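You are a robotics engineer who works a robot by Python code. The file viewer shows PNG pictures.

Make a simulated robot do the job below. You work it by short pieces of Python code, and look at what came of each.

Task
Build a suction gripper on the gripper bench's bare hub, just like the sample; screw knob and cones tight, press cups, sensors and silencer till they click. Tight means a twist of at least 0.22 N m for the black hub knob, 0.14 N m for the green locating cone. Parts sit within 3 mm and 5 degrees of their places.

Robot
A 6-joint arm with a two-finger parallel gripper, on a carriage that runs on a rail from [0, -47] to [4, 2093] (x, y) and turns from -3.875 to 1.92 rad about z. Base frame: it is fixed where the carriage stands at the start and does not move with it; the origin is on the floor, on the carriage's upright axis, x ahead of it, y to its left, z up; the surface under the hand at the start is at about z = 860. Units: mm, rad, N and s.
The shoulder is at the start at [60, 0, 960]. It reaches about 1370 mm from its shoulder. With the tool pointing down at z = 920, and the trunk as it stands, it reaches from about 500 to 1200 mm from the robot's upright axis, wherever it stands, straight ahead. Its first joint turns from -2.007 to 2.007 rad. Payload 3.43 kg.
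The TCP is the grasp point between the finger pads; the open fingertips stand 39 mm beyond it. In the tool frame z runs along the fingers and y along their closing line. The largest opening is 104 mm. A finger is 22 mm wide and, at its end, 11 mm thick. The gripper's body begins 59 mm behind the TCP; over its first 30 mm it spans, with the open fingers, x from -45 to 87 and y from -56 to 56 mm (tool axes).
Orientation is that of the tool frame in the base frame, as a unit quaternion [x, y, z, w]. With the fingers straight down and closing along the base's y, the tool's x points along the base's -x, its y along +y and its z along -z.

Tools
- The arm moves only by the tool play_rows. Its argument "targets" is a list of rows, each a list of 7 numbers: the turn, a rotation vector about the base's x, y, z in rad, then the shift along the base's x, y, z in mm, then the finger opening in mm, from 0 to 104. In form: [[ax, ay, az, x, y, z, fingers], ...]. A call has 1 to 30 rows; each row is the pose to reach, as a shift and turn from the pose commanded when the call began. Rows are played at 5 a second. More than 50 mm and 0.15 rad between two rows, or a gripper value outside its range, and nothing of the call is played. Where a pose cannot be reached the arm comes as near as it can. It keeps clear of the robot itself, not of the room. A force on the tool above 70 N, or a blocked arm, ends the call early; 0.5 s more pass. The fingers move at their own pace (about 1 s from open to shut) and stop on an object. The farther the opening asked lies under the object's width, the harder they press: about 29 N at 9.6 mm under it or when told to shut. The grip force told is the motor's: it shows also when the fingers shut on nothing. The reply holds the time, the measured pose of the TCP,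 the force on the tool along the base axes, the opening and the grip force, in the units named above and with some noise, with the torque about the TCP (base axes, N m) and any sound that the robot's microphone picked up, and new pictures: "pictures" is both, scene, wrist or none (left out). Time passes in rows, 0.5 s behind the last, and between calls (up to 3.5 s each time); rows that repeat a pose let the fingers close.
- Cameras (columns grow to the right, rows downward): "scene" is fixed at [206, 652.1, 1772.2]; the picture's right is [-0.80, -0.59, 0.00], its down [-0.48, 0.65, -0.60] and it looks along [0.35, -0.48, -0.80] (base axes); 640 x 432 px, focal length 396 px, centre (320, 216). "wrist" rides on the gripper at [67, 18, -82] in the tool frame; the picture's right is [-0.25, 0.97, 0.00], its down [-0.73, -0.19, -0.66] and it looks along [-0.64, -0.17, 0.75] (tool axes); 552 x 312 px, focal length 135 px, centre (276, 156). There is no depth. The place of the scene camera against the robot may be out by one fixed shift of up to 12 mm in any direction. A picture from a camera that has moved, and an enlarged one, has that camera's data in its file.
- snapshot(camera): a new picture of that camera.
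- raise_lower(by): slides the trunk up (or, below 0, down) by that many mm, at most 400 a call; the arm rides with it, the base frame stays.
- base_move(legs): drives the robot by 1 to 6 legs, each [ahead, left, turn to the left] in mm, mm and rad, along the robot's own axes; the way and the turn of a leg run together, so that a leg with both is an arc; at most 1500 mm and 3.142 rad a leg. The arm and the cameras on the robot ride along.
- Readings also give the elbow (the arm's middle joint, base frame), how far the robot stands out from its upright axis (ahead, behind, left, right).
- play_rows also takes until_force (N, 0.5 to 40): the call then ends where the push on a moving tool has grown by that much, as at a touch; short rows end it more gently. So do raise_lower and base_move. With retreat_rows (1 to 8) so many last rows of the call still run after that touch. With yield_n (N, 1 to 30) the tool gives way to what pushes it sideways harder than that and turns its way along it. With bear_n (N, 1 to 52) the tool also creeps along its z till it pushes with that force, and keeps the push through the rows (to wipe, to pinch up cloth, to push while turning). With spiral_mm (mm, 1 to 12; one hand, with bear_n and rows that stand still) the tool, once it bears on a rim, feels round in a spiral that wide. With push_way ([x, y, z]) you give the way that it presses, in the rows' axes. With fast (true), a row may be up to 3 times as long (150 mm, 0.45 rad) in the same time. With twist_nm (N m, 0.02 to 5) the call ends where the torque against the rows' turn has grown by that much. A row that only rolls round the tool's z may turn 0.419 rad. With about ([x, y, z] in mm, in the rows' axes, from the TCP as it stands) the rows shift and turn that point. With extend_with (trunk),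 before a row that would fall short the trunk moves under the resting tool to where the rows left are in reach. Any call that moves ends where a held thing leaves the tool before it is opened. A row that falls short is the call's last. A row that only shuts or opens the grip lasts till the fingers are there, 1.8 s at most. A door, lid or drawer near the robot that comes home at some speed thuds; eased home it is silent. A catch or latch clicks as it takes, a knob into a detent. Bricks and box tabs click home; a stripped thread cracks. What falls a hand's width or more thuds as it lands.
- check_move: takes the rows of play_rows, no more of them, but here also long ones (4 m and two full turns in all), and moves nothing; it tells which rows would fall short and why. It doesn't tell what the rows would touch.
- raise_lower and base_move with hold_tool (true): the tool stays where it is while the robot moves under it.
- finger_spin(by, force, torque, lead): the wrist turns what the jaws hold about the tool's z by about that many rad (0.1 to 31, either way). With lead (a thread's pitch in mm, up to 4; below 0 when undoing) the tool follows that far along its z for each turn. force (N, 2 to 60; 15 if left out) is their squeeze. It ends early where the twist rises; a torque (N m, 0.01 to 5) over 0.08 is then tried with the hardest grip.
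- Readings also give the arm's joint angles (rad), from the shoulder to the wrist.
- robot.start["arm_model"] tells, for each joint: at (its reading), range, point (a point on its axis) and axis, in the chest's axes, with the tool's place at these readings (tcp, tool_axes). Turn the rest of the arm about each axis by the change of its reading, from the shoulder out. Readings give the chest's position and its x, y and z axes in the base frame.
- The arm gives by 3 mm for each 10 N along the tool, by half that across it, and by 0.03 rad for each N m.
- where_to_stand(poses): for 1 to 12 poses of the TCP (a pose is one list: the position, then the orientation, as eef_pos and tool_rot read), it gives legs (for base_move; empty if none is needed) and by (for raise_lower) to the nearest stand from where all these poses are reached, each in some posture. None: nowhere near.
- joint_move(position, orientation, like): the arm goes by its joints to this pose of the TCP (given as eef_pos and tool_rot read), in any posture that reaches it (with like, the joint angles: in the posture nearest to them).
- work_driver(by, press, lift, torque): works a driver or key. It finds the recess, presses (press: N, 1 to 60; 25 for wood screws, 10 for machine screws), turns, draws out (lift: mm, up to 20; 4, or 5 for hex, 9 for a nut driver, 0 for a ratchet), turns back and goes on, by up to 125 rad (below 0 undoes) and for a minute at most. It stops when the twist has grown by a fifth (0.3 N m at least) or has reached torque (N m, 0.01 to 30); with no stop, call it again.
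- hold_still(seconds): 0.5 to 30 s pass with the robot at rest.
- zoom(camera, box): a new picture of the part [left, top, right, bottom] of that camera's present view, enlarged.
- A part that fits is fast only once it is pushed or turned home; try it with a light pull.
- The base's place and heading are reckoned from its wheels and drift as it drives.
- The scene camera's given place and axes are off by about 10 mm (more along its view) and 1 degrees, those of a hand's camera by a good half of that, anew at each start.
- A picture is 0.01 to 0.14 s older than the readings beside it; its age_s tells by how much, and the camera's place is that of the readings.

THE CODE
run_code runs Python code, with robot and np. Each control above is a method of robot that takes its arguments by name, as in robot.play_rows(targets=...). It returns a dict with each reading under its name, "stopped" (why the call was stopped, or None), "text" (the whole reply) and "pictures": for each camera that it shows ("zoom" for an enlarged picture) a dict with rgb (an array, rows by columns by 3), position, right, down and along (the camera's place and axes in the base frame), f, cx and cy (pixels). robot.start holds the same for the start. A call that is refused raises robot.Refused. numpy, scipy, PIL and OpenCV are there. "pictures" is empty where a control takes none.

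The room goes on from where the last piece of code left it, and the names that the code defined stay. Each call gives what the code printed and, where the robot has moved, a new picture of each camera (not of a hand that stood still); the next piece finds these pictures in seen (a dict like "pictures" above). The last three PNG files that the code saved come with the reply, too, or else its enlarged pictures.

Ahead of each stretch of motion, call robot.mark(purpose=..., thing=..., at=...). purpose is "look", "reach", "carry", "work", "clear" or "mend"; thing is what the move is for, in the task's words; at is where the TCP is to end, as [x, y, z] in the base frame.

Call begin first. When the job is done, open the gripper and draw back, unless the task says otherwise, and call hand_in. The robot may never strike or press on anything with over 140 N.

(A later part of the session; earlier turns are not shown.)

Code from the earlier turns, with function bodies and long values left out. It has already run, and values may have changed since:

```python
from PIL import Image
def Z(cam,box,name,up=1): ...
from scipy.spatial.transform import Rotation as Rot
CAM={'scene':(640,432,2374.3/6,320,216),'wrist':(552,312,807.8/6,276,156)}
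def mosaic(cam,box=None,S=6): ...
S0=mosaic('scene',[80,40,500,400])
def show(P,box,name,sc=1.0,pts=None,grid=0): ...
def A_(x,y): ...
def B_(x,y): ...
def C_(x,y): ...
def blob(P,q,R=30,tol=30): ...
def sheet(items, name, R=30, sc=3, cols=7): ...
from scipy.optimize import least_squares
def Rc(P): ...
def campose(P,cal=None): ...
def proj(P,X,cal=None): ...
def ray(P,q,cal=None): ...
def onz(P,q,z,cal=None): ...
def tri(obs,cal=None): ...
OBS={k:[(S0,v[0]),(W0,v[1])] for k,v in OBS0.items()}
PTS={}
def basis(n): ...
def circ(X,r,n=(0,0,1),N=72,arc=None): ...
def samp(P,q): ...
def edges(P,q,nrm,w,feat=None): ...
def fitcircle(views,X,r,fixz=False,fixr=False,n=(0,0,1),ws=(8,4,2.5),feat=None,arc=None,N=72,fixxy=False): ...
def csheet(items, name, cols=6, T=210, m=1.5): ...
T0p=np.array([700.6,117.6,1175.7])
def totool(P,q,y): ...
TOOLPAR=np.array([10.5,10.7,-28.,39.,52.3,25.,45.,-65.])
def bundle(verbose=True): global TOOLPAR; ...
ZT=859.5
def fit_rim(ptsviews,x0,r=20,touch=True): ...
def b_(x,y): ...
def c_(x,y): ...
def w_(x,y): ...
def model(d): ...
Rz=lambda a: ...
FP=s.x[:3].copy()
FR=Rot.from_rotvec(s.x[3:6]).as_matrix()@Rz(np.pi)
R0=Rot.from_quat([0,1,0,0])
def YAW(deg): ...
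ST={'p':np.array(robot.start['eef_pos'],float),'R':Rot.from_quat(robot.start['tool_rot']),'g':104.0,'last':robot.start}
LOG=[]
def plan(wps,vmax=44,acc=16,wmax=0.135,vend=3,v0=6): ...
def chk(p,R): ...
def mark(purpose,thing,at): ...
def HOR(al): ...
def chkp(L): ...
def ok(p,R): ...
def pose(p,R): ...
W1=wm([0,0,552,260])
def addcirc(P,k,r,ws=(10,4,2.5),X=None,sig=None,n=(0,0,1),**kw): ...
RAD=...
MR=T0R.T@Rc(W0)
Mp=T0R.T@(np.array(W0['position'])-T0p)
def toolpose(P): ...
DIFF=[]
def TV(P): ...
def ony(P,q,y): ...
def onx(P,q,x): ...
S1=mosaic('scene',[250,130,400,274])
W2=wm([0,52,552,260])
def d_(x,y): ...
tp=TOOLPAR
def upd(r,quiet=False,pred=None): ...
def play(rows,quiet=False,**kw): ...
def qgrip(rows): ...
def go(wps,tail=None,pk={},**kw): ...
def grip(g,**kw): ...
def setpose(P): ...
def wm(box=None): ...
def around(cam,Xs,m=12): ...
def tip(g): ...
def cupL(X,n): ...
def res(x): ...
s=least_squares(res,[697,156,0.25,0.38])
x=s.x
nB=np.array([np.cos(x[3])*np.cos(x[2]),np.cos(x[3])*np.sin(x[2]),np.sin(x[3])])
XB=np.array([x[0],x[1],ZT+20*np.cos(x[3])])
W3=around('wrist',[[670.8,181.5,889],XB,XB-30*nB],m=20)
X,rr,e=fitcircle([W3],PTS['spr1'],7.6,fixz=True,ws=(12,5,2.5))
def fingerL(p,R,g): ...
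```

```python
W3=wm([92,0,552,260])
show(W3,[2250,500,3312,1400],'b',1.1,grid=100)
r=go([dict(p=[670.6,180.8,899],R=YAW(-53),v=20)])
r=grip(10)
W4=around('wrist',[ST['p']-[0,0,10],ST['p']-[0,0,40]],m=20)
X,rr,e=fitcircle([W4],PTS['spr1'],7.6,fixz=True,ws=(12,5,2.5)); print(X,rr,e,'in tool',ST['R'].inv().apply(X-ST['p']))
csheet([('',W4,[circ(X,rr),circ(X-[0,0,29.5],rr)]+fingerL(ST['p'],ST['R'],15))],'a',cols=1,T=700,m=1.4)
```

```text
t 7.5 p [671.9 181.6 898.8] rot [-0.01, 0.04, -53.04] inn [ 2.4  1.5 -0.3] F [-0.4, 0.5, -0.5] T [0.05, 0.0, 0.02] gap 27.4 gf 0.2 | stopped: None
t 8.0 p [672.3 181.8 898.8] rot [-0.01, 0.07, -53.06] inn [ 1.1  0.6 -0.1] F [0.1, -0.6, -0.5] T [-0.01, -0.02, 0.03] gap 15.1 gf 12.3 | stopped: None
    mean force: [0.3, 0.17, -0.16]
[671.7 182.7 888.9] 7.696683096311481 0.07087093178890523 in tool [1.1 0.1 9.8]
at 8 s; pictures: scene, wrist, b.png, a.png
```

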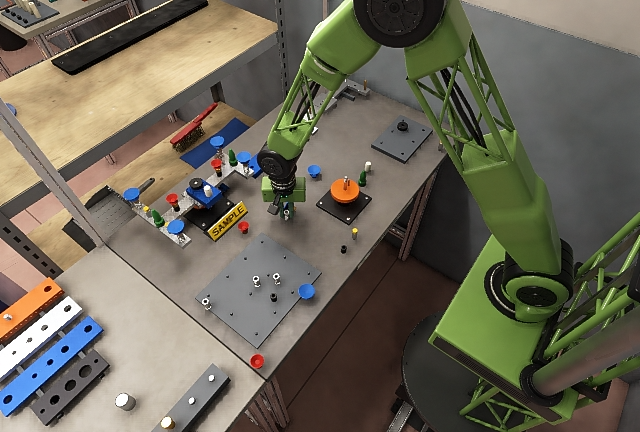

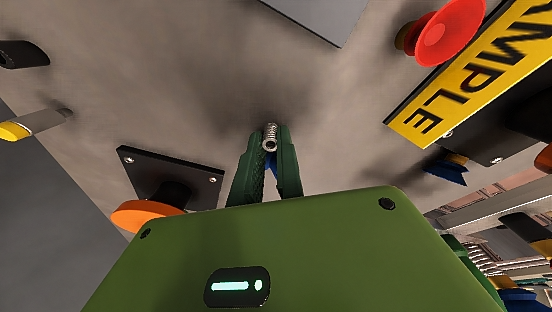

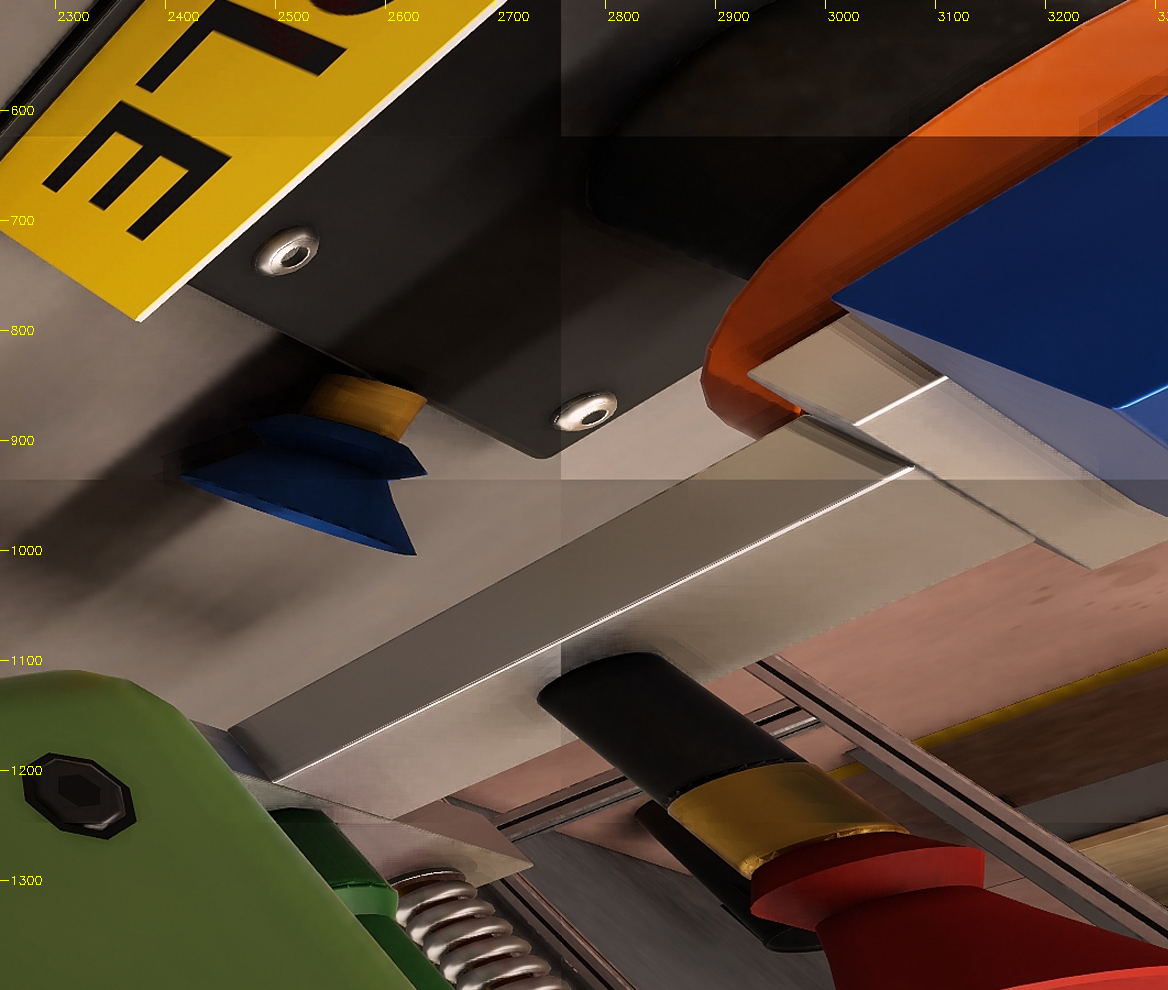

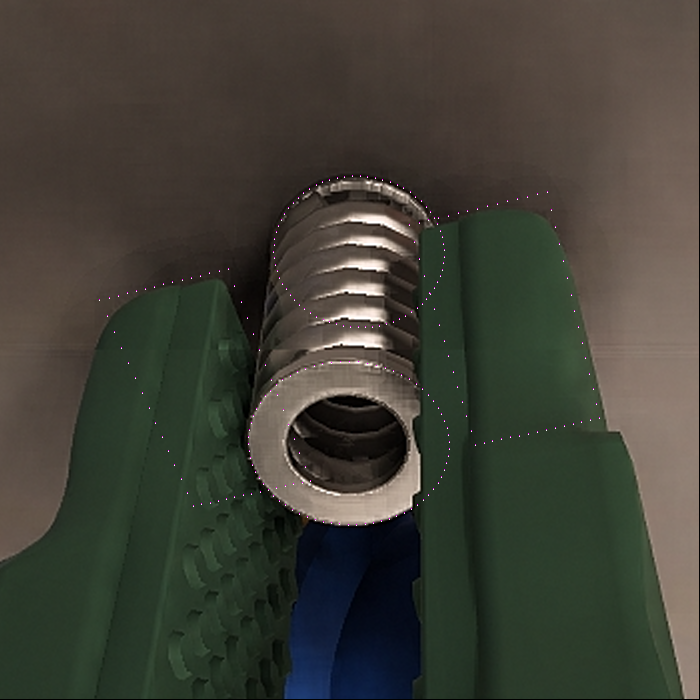

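```python
AM=robot.start['arm_model']; Q0=np.array(AM['at']); JP=np.array(AM['point'],float); JA=np.array(AM['axis'],float); JI=[0,1,3,4,5,6]
def fk(q):
    R=np.eye(3);t=np.zeros(3);ax=[];pt=[]
    for j,i in enumerate(JI):
        a=R@JA[i]/np.linalg.norm(JA[i]);p=R@JP[i]+t; ax.append(a);pt.append(p)
        Rj=Rot.from_rotvec(a*(q[j]-Q0[i])).as_matrix(); R=Rj@R; t=Rj@(t-p)+p
    p=R@np.array(AM['tcp'])+t; Rt=R@np.array(AM['tool_axes']).T
    J=np.array([np.r_[np.cross(a,p-c),a] for a,c in zip(ax,pt)]).T
    return p,Rt,J
def ik(p,R,q):
    q=np.array(q,float)
    for _ in range(30):
        a,Ra,J=fk(q); e=np.r_[p-a,Rot.from_matrix(R@Ra.T).as_rotvec()]
        if np.abs(e[:3]).max()<1e-3 and np.abs(e[3:]).max()<1e-6: break
        W=np.diag([1,1,1,300,300,300.]); d=np.linalg.solve(J.T@W@W@J+1e-3*np.eye(6),J.T@W@W@e); q+=d*min(1,0.3/np.abs(d).max())
    return q
sv=dict(ST); HIST=[]
for p,R,w in [(T0p,R0,[dict(p=[603,150,1030],b=60),dict(p=[595.3,152.5,965])]),
  (W1['tp'],Rot.from_matrix(W1['tR']),[dict(p=[595.1,153.9,925],R=YAW(0),b=15),dict(p=[595.1,153.9,903],v=20)]),
  (np.array([596.0,152.7,902.4]),YAW(0),[dict(p=[598,153.5,945],b=30),dict(p=[670.8,181.5,950],R=YAW(-53),b=20),dict(p=[670.8,181.5,932],v=20)]),
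  (W3['tp'],Rot.from_matrix(W3['tR']),[dict(p=[670.6,180.8,899],R=YAW(-53),v=20)])]:
    ST['p']=p;ST['R']=R;HIST.append(plan(w))
HIST.append([[0,0,0,0,0,0,10]])
ST.update(sv)
CH=np.array([0.3,-0.5,959.7])
cp=np.array(AM['tcp'])+CH;cR=R0;q=Q0[JI]
for rows,L in zip(HIST,LOG):
    for r_ in rows: q=ik(cp+r_[3:6]-CH,(Rot.from_rotvec(r_[:3])*cR).as_matrix(),q)
    cp=cp+rows[-1][3:6];cR=Rot.from_rotvec(rows[-1][:3])*cR
    qm=np.array(L['joint angles'])[JI]
    print('cmd',cp,'read-cmd',np.array(L['eef_pos'])-cp,'fk(q)-cmd',fk(qm)[0]+CH-cp,'dq',(qm-q)*1000,L['chest position'])
print(np.array(DIFF))
```

```text
cmd [595.3 152.7 965.2] read-cmd [-1.5  0.6  0.3] fk(q)-cmd [-2.2 -0.4 -0.7] dq [ -2.1  -0.9   4.9 -10.   -3.8  12.2] [1.1, 0.6, 959.9]
cmd [597.2 153.  903.6] read-cmd [-1.8 -0.2 -1.7] fk(q)-cmd [-1.1 -0.6 -0.9] dq [ -1.    0.5   3.3 -12.9  -4.2  12. ] [1.0, 0.6, 959.9]
cmd [672.  181.8 933.2] read-cmd [-2.2  1.1  0.3] fk(q)-cmd [-1.2  0.4  0.4] dq [-1.5 -0.6 -0.1 -3.   5.1  0.4] [1.1, 0.7, 959.9]
cmd [672.  180.5 899. ] read-cmd [ 0.4  2.2 -0.1] fk(q)-cmd [ 1.   1.  -0.8] dq [-1.5  2.7 -4.1 -3.2  5.4  4.9] [1.0, 0.6, 959.9]
cmd [672.  180.5 899. ] read-cmd [ 0.4  2.1 -0.1] fk(q)-cmd [ 1.3 -0.3 -0.8] dq [ 0.5  2.7 -4.1 -3.2  5.4  4.9] [1.0, 0.6, 959.9]
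[[ 0.6  1.4  0.7 -2.2  2.2 -0.6]
 [ 1.7 -0.4  0.1 -0.8 -0.5  1.2]
 [ 1.4 -0.4 -0.4  0.6  2.7  3.1]
 [ 1.4 -0.4 -0.4  0.7  2.7  3.1]]
at 8 s; pictures: none, as the robot has not moved
```

```python
FN=FR[:,2]; FT=Rot.from_rotvec(np.cross([0,0,1],FN)); FPe=FP+[0,0,1.0]
HELD=np.array([1.1,0.1,39.3])
Rp=FT*YAW(0); top=FPe+FR@[52,-135,40]
ph=top+FN*10-Rp.apply(HELD)
mark('carry','spring',ph-FN*49)
r=go([dict(p=ST['p']+[0,0,80],b=50),dict(p=ph+FN*50,R=Rp,b=25),dict(p=ph,v=20)])
W5=wm([46,30,460,238])
show(W5,[276,180,2760,1430],'a',0.5,grid=200)
```

```text
t 11.2 p [ 841.1 -148.8  963.1] rot [-4.0, 0.12, -0.06] inn [-0.7 -2.6  2.6] F [0.5, 0.5, 0.1] T [0.01, 0.04, -0.03] gap 15.1 gf 12.4 | stopped: None
at 11 s; pictures: scene, wrist, a.png
```

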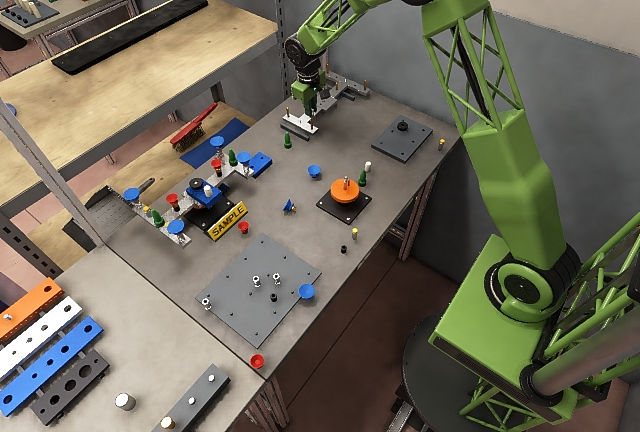

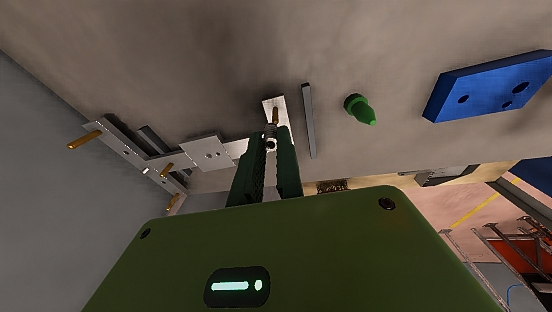

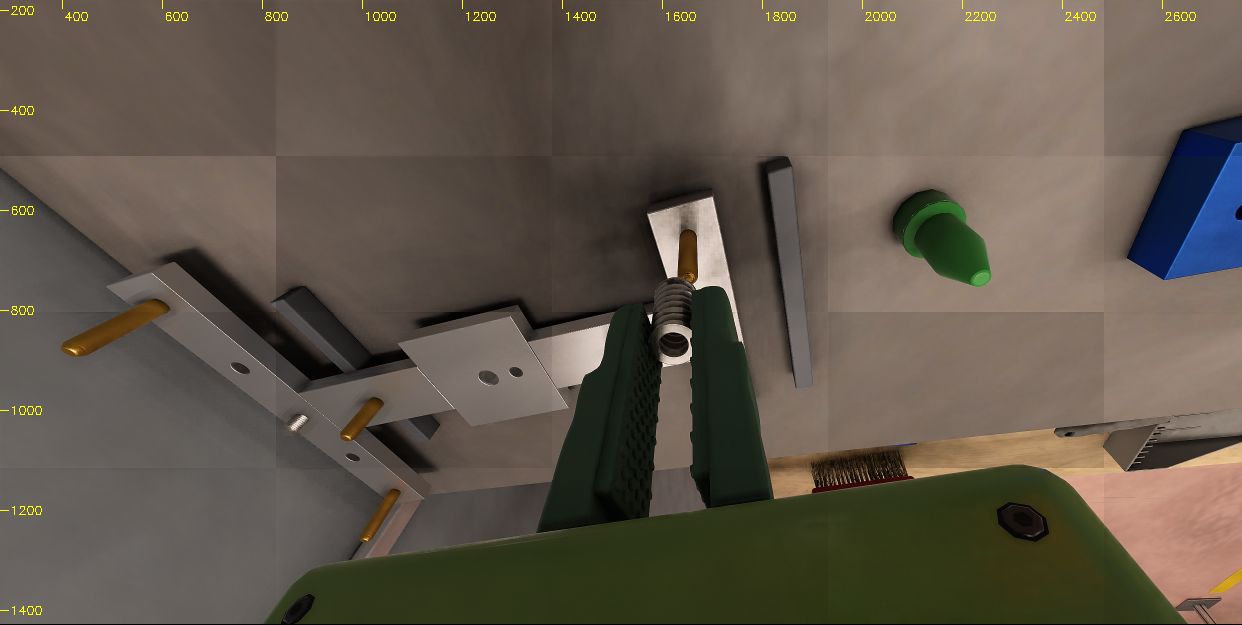

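```python
PINS={'A':(-85,135,40),'B':(85,135,40),'C':(-52,-135,40),'D':(52,-135,40),'Rp':(0,78,30),'Rm':(0,-78,30)}
def frame_model(skip=(),plate=True,outline=True):
    M=[]
    o=[(100,150),(-100,150),(-100,120),(-17.5,120),(-17.5,35),(-35,35),(-35,-35),(-17.5,-35),(-17.5,-120),(-67,-120),(-67,-150),(67,-150),(67,-120),(17.5,-120),(17.5,-35),(35,-35),(35,35),(17.5,35),(17.5,120),(100,120)]
    if outline:
        for i in range(len(o)):
            a,b=o[i],o[(i+1)%len(o)]
            if not plate and max(abs(a[1]),abs(b[1]))<=35: continue
            M.append(('l',np.array([*a,0.]),np.array([*b,0.])))
    if plate: M+=[('c',np.array([0,0,0.]),6.0),('c',np.array([0,-18,0.]),4.2)]
    for k,x in(('S1',-42),('S2',42)):
        if k not in skip: M.append(('c',np.array([x,135,0.]),4.5))
    for k,(x,y,h) in PINS.items():
        if k not in skip: M+=[('s',np.array([x,y,2.]),np.array([x,y,h-5.]),3.5),('n',np.array([x,y,0.]),3.5)]
    return M
def model_pts(M,oc):
    """points and tangents, in the object's frame; oc is the camera there"""
    X=[];T=[];Wt=[]
    for m in M:
        if m[0]=='l':
            L=np.linalg.norm(m[2]-m[1]);n=max(3,int(L/3));t=np.linspace(2/L,1-2/L,n)[:,None]
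            X.append(m[1]+(m[2]-m[1])*t);T.append(np.tile((m[2]-m[1])/L,(n,1)))
        elif m[0] in 'cnf':
            a0=np.arctan2(oc[1]-m[1][1],oc[0]-m[1][0]);n=int(np.clip(m[2]*4,20,60))
            a=a0+(np.linspace(-np.pi,np.pi,n,endpoint=False) if m[0]=='c' else np.linspace(-1.3,1.3,n//2)+(np.pi if m[0]=='f' else 0))
            X.append(m[1]+m[2]*np.c_[np.cos(a),np.sin(a),0*a]);T.append(np.c_[-np.sin(a),np.cos(a),0*a])
        elif m[0]=='s':
            ax=m[2]-m[1];L=np.linalg.norm(ax);ax=ax/L;v=oc-m[1];v-=ax*(v@ax);D=np.linalg.norm(v);v/=D;u=np.cross(ax,v);n=max(4,int(L/1.5))
            c=m[3]/D
            for s in(-1,1):
                X.append(m[1]+np.linspace(0,L,n)[:,None]*ax+m[3]*(s*np.sqrt(max(1-c*c,0))*u+c*v));T.append(np.tile(ax,(n,1)))
    return np.vstack(X),np.vstack(T)
def badcol(g,kinds):
    r,gg,b=g[...,0],g[...,1],g[...,2]; m=np.zeros(r.shape,bool)
    if 'g' in kinds: m|=(gg>r*1.12+2)&(gg>b*1.05+1)
    if 'b' in kinds: m|=(b>r*1.6+12)
    if 'r' in kinds: m|=(r>gg*2.3+15)
    return m
def track(views,M,p,R,ws=(14,7,3.5,2.5,2),sp=3.0,sr=0.02,bad='gbr',mask=None,minmag=10):
    p0=np.array(p,float);R0_=np.array(R,float);x=np.zeros(6); sp=np.broadcast_to(sp,3);sr=np.broadcast_to(sr,3)
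    pose=lambda x:(p0+x[:3],Rot.from_rotvec(x[3:]).as_matrix()@R0_)
    for w in ws:
        E=[];p,R=pose(x)
        for P in views:
            oc=R.T@(campose(P)[0]-p);X,T=model_pts(M,oc);Xw=p+X@R.T
            q=proj(P,Xw);t=proj(P,Xw+0.1*T@R.T)-q;t/=np.linalg.norm(t,axis=1,keepdims=True)+1e-9;nr=np.c_[t[:,1],-t[:,0]]
            H,W=P['rgb'].shape[:2];k=(q[:,0]>w+3)&(q[:,1]>w+3)&(q[:,0]<W-w-3)&(q[:,1]<H-w-3)&((Xw-campose(P)[0])@campose(P)[1][:,2]>10)
            if mask is not None: k&=mask(P,Xw)
            X,q,nr=X[k],q[k],nr[k]
            if len(X)==0: continue
            g=samp(P,q[:,None,:]+np.linspace(-w-1,w+1,7)[None,:,None]*nr[:,None,:])
            k=~(badcol(g,bad).any(1)|(g.sum(2)==0).any(1));X,q,nr=X[k],q[k],nr[k]
            if len(X)==0: continue
            e,m=edges(P,q,nr,w);k=m>minmag
            E.append((P,X[k],e[k],nr[k],np.sqrt(np.minimum(m[k]/40,1))))
        def res(x):
            p,R=pose(x); return np.concatenate([((proj(P,p+X@R.T)-e)*nr).sum(1)*wt for P,X,e,nr,wt in E])
        fs=max(0.7,w/4)
        def res2(x):
            r=res(x); return np.r_[np.sign(r)*fs*np.sqrt(np.log1p((r/fs)**2))/1.5,x[:3]/sp,x[3:]/sr]
        s=least_squares(res2,x,x_scale=[1,1,1,.005,.005,.005]);x=s.x
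    r=res(x);p,R=pose(x)
    print('track: shift',np.round(x[:3],2).tolist(),'turn',np.round(np.degrees(x[3:]),2).tolist(),'n',len(r),'med',round(float(np.median(np.abs(r))),2),'in',round(float((np.abs(r)<1).mean()),2))
    return p,R,[(P,p+X@R.T) for P,X,_,_,_ in E]
def tshow(used,name,box=None,extra=(),W=1250,i=0):
    P,X=used[i];q=proj(P,X)
    if box is None: box=[*(q.min(0)-30),*(q.max(0)+30)]
    l,t,r,b=[int(round(v)) for v in box];l=max(l,0);t=max(t,0);sc=min(W/(r-l),1000/(b-t));im=show(P,[l,t,r,b],None,sc)
    for qq,col in [(q,(255,0,255))]+[(proj(P,e),(0,255,255)) for e in extra]:
        for u in (qq-[l,t])*sc:
            a,c=int(u[0]),int(u[1])
            if 0<=a<im.shape[1]-1 and 0<=c<im.shape[0]-1: im[c:c+2,a:a+2]=col
    if name: Image.fromarray(im).save(name+'.png')
    return im
p,R,u=track([W5],frame_model(),FPe,FR,ws=(20,12,7,3.5,2.5,2),sp=5)
top=p+R@[52,-135,40]; print(p,'pin top in tool',ST['R'].inv().apply(top-ST['p']),'axis',ST['R'].inv().apply(R[:,2]))
Xs,rr,e=fitcircle([TV(W5)],[1.1,0.1,9.8],7.68,fixz=True,ws=(5,2.5));print(Xs,rr)
tw=lambda L: ST['p']+ST['R'].apply(L)
tshow(u,'a');tshow(u,'b',box=[1520,540,1780,920],extra=[tw(circ(Xs,7.7)),tw(circ(Xs+[0,0,29.5],7.7)),circ(top,2.2,R[:,2],24)])
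```

```text
track: shift [-0.49, 1.43, 0.8] turn [-0.2, -0.08, 0.0] n 579 med 0.42 in 0.83
[ 890.  -286.4  881.7] pin top in tool [ 1.   4.3 51.2] axis [ 0.  0. -1.]
[ 1.2 -0.2  9.8] 7.694498834049055
at 11 s; pictures: a.png, b.png
```

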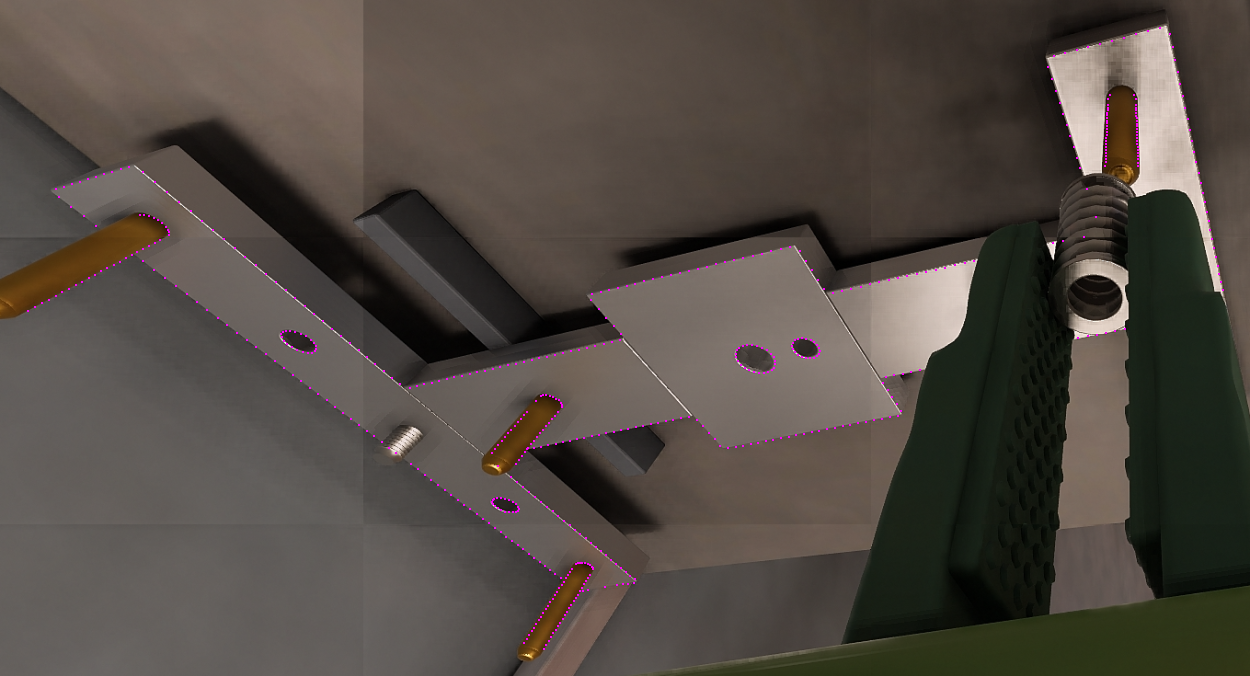

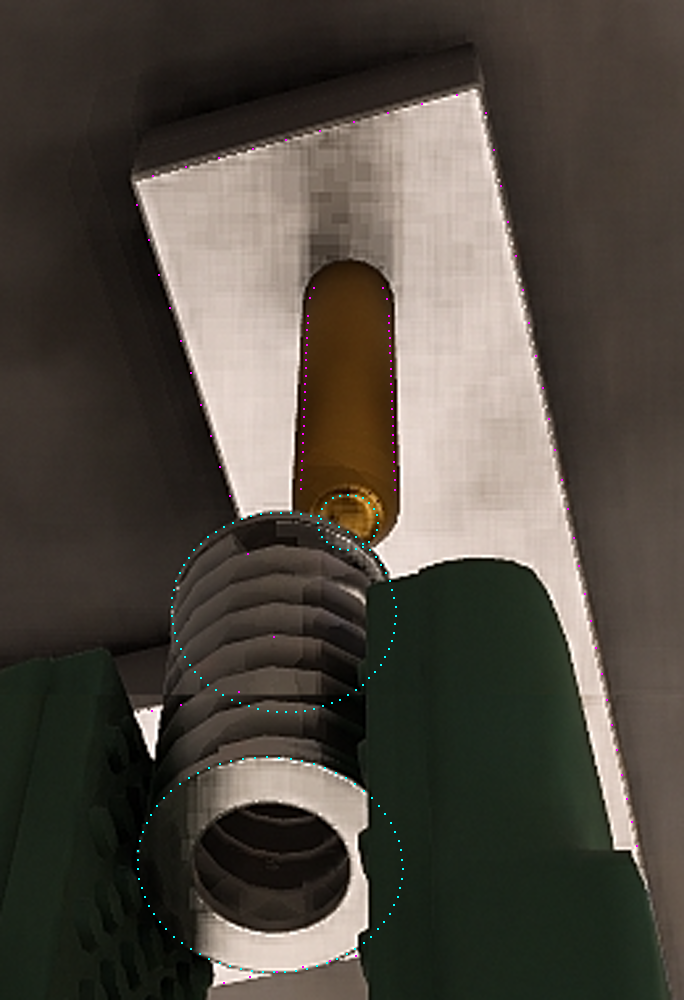

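```python
def frame_model(skip=(),plate=True,outline=True,PR=4.0):
    M=[]
    o=[(100,150),(-100,150),(-100,120),(-17.5,120),(-17.5,35),(-35,35),(-35,-35),(-17.5,-35),(-17.5,-120),(-67,-120),(-67,-150),(67,-150),(67,-120),(17.5,-120),(17.5,-35),(35,-35),(35,35),(17.5,35),(17.5,120),(100,120)]
    if outline:
        for i in range(len(o)):
            a,b=o[i],o[(i+1)%len(o)]
            if not plate and max(abs(a[1]),abs(b[1]))<=35: continue
            M.append(('l',np.array([*a,0.]),np.array([*b,0.])))
    if plate: M+=[('c',np.array([0,0,0.]),6.0),('c',np.array([0,-18,0.]),4.2)]
    for k,x in(('S1',-42),('S2',42)):
        if k not in skip: M.append(('c',np.array([x,135,0.]),4.5))
    for k,(x,y,h) in PINS.items():
        if k not in skip: M+=[('s',np.array([x,y,2.]),np.array([x,y,h-5.]),PR),('n',np.array([x,y,0.]),PR)]
    return M
intool=lambda X: ST['R'].inv().apply(np.asarray(X)-ST['p'])
p,R,u=track([W5],frame_model(),p,R,ws=(4,2.5,2),bad='gb')
top=p+R@[52,-135,40]; t_=intool(top); print(t_)
HELD=np.array([1.2,-0.2,39.3])
d=t_-HELD-[0,0,3]
r=go([dict(p=ST['p']+ST['R'].apply(d),v=12)])
W6=wm([138,78,368,182])
p,R,u=track([W6],frame_model(),p,R,ws=(10,5,2.5,2),bad='gb',sr=0.003)
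top=p+R@[52,-135,40]; print(intool(top))
tshow(u,'b',box=[1500,540,1780,920],extra=[tw(circ(Xs,7.7)),tw(circ(Xs+[0,0,29.5],7.7)),circ(top,2.2,R[:,2],24)])
```

```text
track: shift [-0.24, 0.09, 0.27] turn [0.08, -0.02, 0.01] n 608 med 0.27 in 0.94
[ 1.3  4.3 50.7]
t 12.1 p [ 841.6 -144.7  953.8] rot [-3.98, 0.14, -0.08] inn [ 1.1  0.5 -1. ] F [-0.5, 0.0, 0.0] T [0.0, -0.02, 0.07] gap 15.1 gf 12.2 | stopped: None
track: shift [0.17, -0.09, 0.98] turn [0.01, -0.01, -0.03] n 341 med 0.5 in 0.87
[ 1.6 -0.7 40.8]
at 12 s; pictures: scene, wrist, b.png
```

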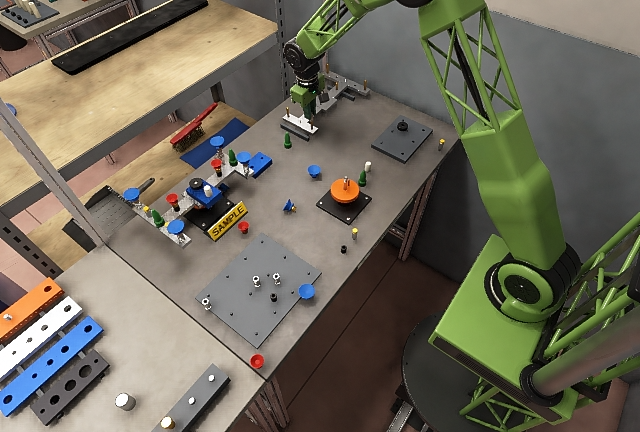

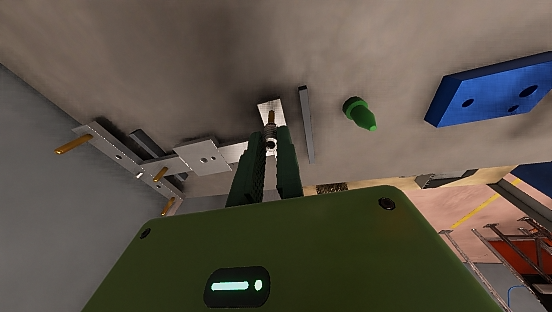

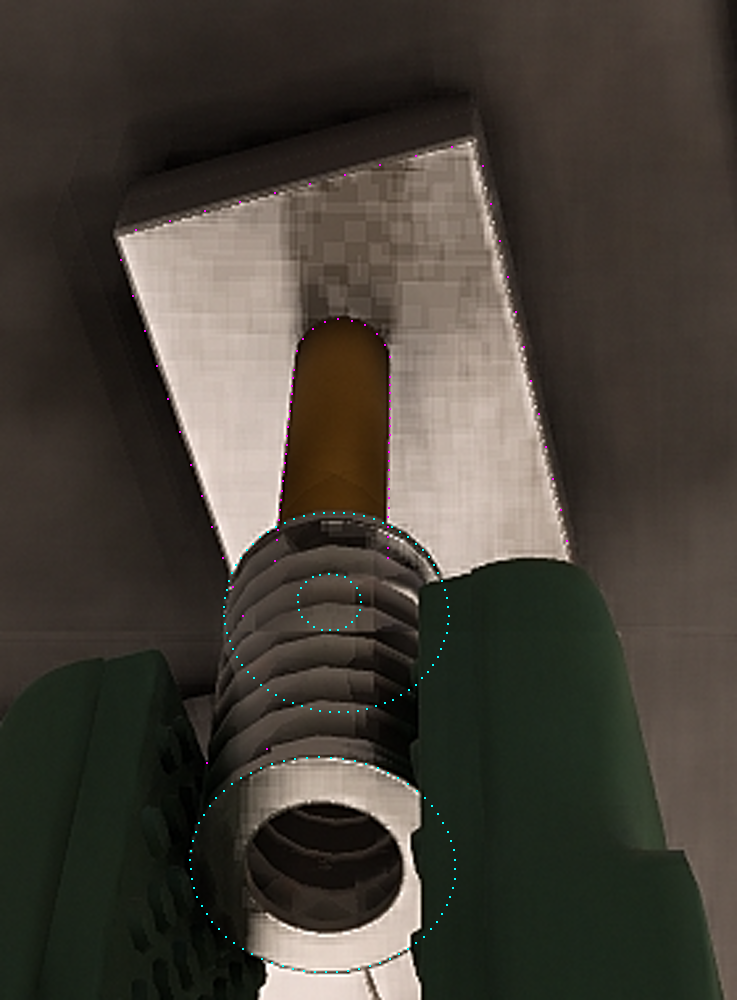

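```python
def steps(dtool,first=(0,0,0),step=5.0):
    """rows straight along dtool (tool axes), with a small side shift in the first row"""
    d=ST['R'].apply(dtool);f=ST['R'].apply(first);n=max(1,int(np.ceil(np.linalg.norm(d)/step)))
    return [[0,0,0,*map(float,f+d*(i+1)/n),float(ST['g'])] for i in range(n)]
r=play(steps([0,0,40.0],first=[0.3,-0.4,0]),until_force=7)
W7=wm([184,78,368,182])
p,R,u=track([W7],frame_model(skip=('D',)),p,R,ws=(10,5,2.5,2),bad='gb',sr=0.003)
print('pin foot in tool',intool(p+R@[52,-135,0]))
tshow(u,'b',box=[1450,560,1850,1000],extra=[tw(circ(Xs,7.7)),tw(circ(Xs+[0,0,29.5],7.7))])
```

```text
t 14.1 p [ 840.9 -147.   913.6] rot [-3.97, 0.13, -0.08] inn [-0.7  1.7 -0.6] F [1.8, -3.1, 1.5] T [-0.01, 0.02, 0.0] gap 15.1 gf 12.0 | stopped: None
track: shift [0.15, 0.93, -0.87] turn [0.01, -0.01, 0.0] n 109 med 0.49 in 0.72
pin foot in tool [ 0.7 -0.2 41.3]
at 14 s; pictures: scene, wrist, b.png
```

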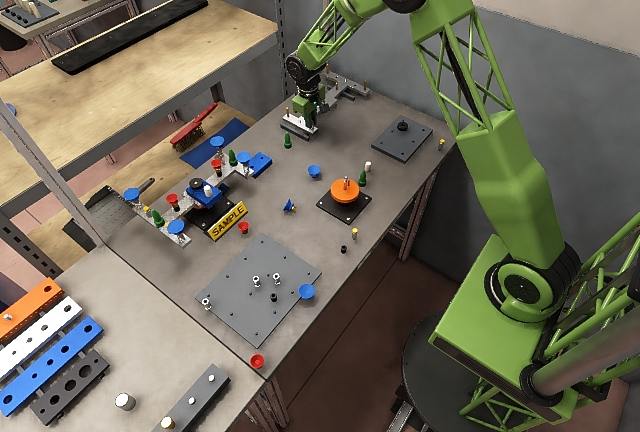

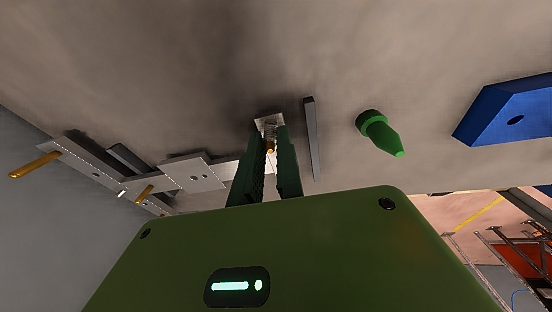

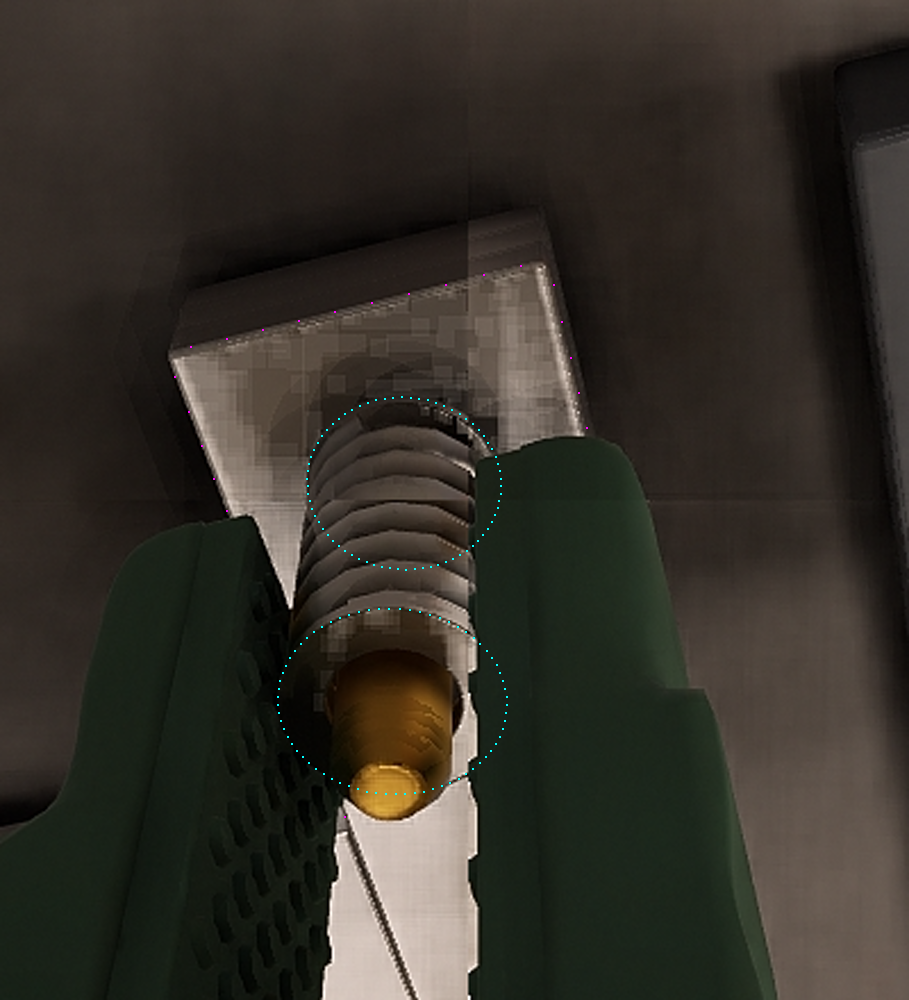

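```python
def release_go(g,wps,wait=1,**kw):
    """open, then leave, in one call"""
    g0=ST['g'];ST['g']=g; rows=qgrip(plan(wps)); ST['g']=g0
    return play([[0,0,0,0,0,0,float(g)]]*wait+rows,**kw)
FPe,FR=p,R
mark('clear','spring',ST['p']+FN*45)
r=grip(31,quiet=True)
mark('reach','silencer',[586.9,-105.7,903])
r=go([dict(p=ST['p']+FN*65,b=35),dict(p=[586.9,-105.7,985],R=YAW(-30),b=30),dict(p=[586.9,-105.7,936],v=24)])
W8=wm([138,52,414,208])
def cyl(r,z0,z1,top=None,foot=True):
    M=[('s',np.array([0,0,z0+.5]),np.array([0,0,z1-.5]),r)]
    if foot: M.append(('n',np.array([0,0,z0*1.]),r))
    if top: M.append(('c',np.array([0,0,top[1]*1.]),top[0]))
    return M
show(W8,[1200,450,2100,1100],'a',1.4,grid=50,pts=[proj(W8,PTS['sil']),proj(W8,PTS['cone2'])])
```

```text
t 17.8 p [ 589.5 -106.2  935.1] rot [0.06, -0.01, -30.02] inn [ 3.  -0.6 -1.1] F [0.4, -0.2, 0.5] T [0.0, 0.0, 0.01] gap 30.5 gf 0.0 | stopped: None
at 18 s; pictures: scene, wrist, a.png
```

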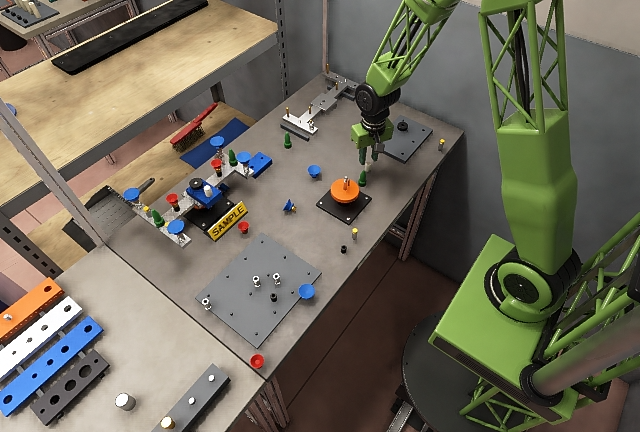

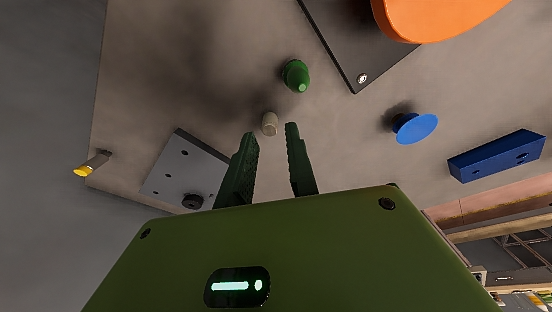

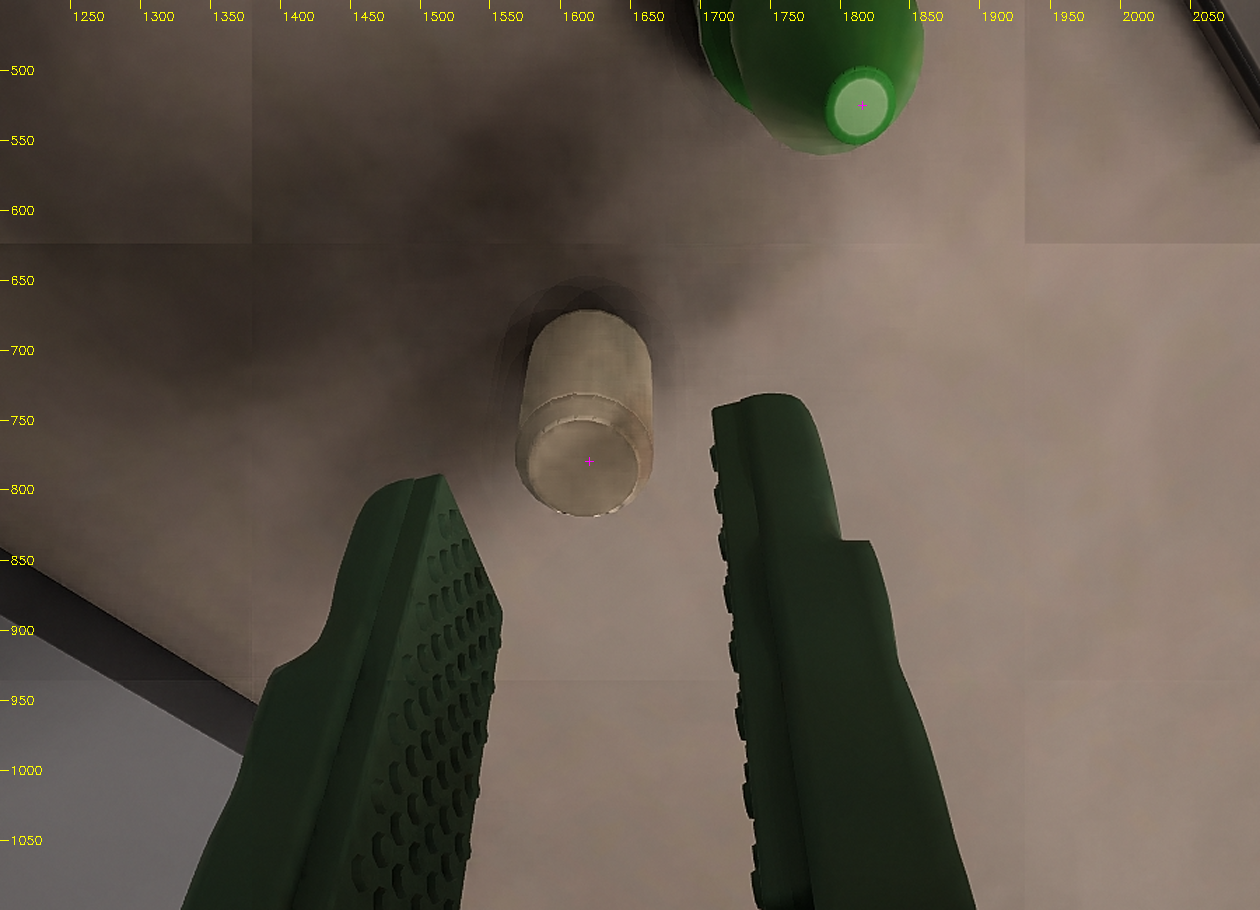

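```python
X,rr,e=fitcircle([W8],PTS['sil']+[0,-0.6,0],7.1,fixz=True,ws=(5,2.5)); print(X,rr,e)
X2,r2,e=fitcircle([W8],X-[0,0,2.5],9,fixz=True,fixxy=True,ws=(5,2.5)); print(X2,r2,e)
q,_,_=blob(W8,proj(W8,PTS['cone2']),34,25); CONE2=onz(W8,q,916.8);print(CONE2)
mark('reach','silencer',[X[0],X[1],903])
r=go([dict(p=[X[0],X[1],925],R=YAW(-30),b=8),dict(p=[X[0],X[1],903],v=20)])
r=grip(13)
W9=wm([230,104,322,156+26])
Xs,rr,e=fitcircle([TV(W9)],intool([ST['p'][0],ST['p'][1],899.6]),7.1,fixz=True,ws=(10,5,2.5));print(Xs,rr,e)
csheet([('',W9,[tw(circ(Xs,rr)),tw(circ(Xs+[0,0,30],9)),tw(circ(Xs+[0,0,40],4))])],'a',cols=1,T=700,m=1.6)
```

```text
[ 587.2 -107.2  899.6] 6.960691262674609 0.16994585190345377
[ 587.2 -107.2  897.1] 8.849099645447806 0.7470281607218336
[573.3 -55.4 916.8]
t 18.8 p [ 586.5 -108.1  903. ] rot [0.04, -0.01, -29.98] inn [-1.3 -1.7 -0. ] F [0.8, 0.0, 0.9] T [0.03, 0.0, -0.03] gap 30.5 gf 0.1 | stopped: None
t 19.5 p [ 586.2 -108.4  902.9] rot [0.06, -0.01, -29.97] inn [-0.5 -0.8 -0.1] F [-0.1, -0.4, -0.1] T [0.0, 0.01, 0.02] gap 17.7 gf 12.2 | stopped: None
    mean force: [0.27, 0.01, -0.19]
[-1.4  0.   3.3] 6.942566590370546 0.14579291816730583
at 20 s; pictures: scene, wrist, a.png
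```

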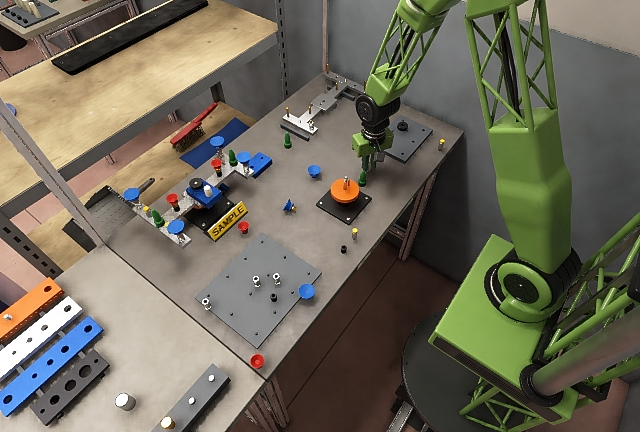

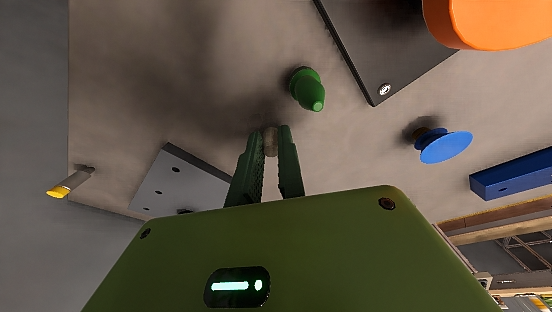

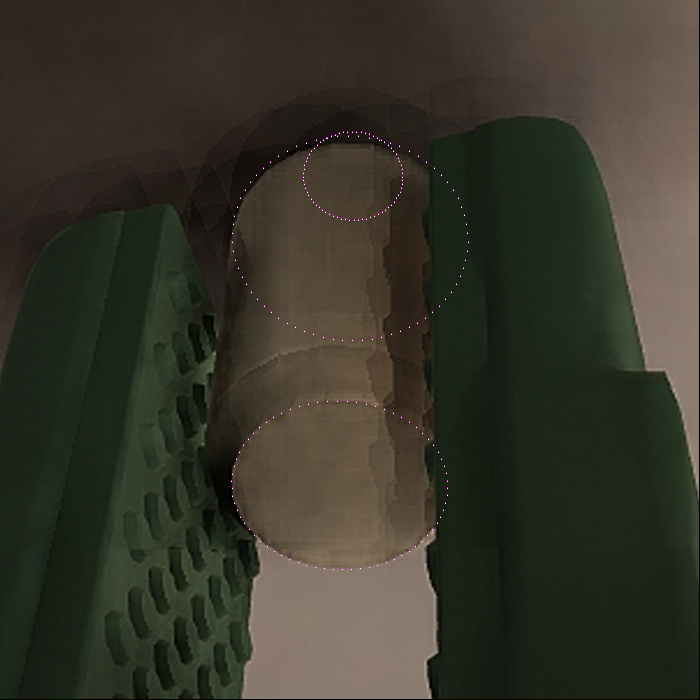

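```python
SIL=np.array([725,-160.]); z0=ST['p'][2]
mark('carry','silencer',[*SIL,z0])
r=go([dict(p=ST['p']+[0,0,35],b=25),dict(p=[*SIL,z0+35],b=20),dict(p=[*SIL,z0+4],v=14)])
r=play(steps([0,0,8],step=1.3),until_force=2.5)
```

```text
t 21.3 p [ 723.6 -158.3  903.6] rot [0.21, -0.09, -29.98] inn [-1.4  1.7 -3.3] F [-0.8, -0.2, -1.1] T [0.02, 0.0, 0.01] gap 17.7 gf 11.7 | stopped: None
t 23.0 p [ 722.5 -159.4  901.7] rot [0.18, -0.08, -30.0] inn None F [0.2, 0.3, 0.4] T [-0.04, -0.02, -0.02] gap 17.7 gf 12.5 | stopped: stopped in row 6: the force on the tool changed by as much as was asked; the commanded pose now lies on the row's line, as far along as the tool got
    stopped in row 6: the force on the tool changed by as much as was asked; the commanded pose now lies on the row's line, as far along as the tool got
at 23 s; pictures: scene, wrist
```

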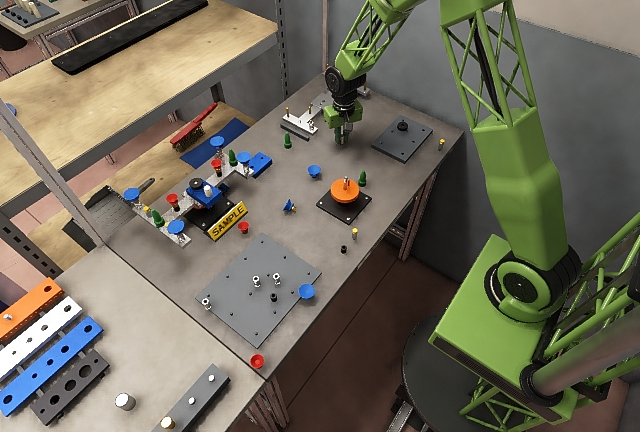

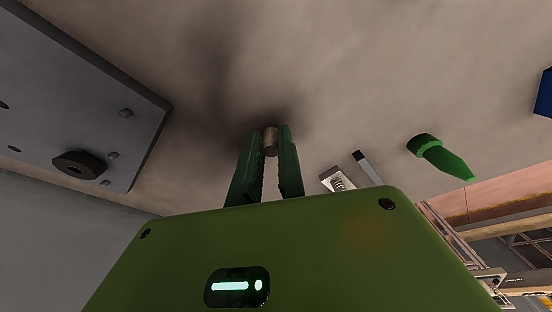

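```python
P=robot.snapshot(camera='wrist')['pictures']['wrist'];print(toolpose(P)[0],ST['p'],LOG[-1]['eef_pos'],DIFF[-1])
W9=wm([230,104,322,156])
Xs2,rr,e=fitcircle([TV(W9)],Xs,7.0,fixz=True,ws=(6,2.5));print(Xs2,rr,e)
S2=around('scene',[ST['p']-[0,0,30]],m=10)
im=show(S2,S2['box'],None,1.5)
csheet([('',W9,[tw(circ(Xs,rr)),tw(circ(Xs+[0,0,30],9))]),('',S2,[circ([*(tw(Xs)[:2]),ZT],4),circ([*(tw(Xs)[:2]),ZT+10],9),circ([*(tw(Xs)[:2]),ZT+40],7)])],'a',cols=2,T=600,m=1.6)
```

```text
[ 722.4 -160.1  902.8] [ 722.5 -159.4  901.7] [722.6, -158.8, 900.6] [ 0.5  1.2  2.2 -0.9  2.7  0.6]
[-1.4 -0.1  3.3] 6.872809403140524 0.21250583017397764
at 23 s; pictures: a.png
```

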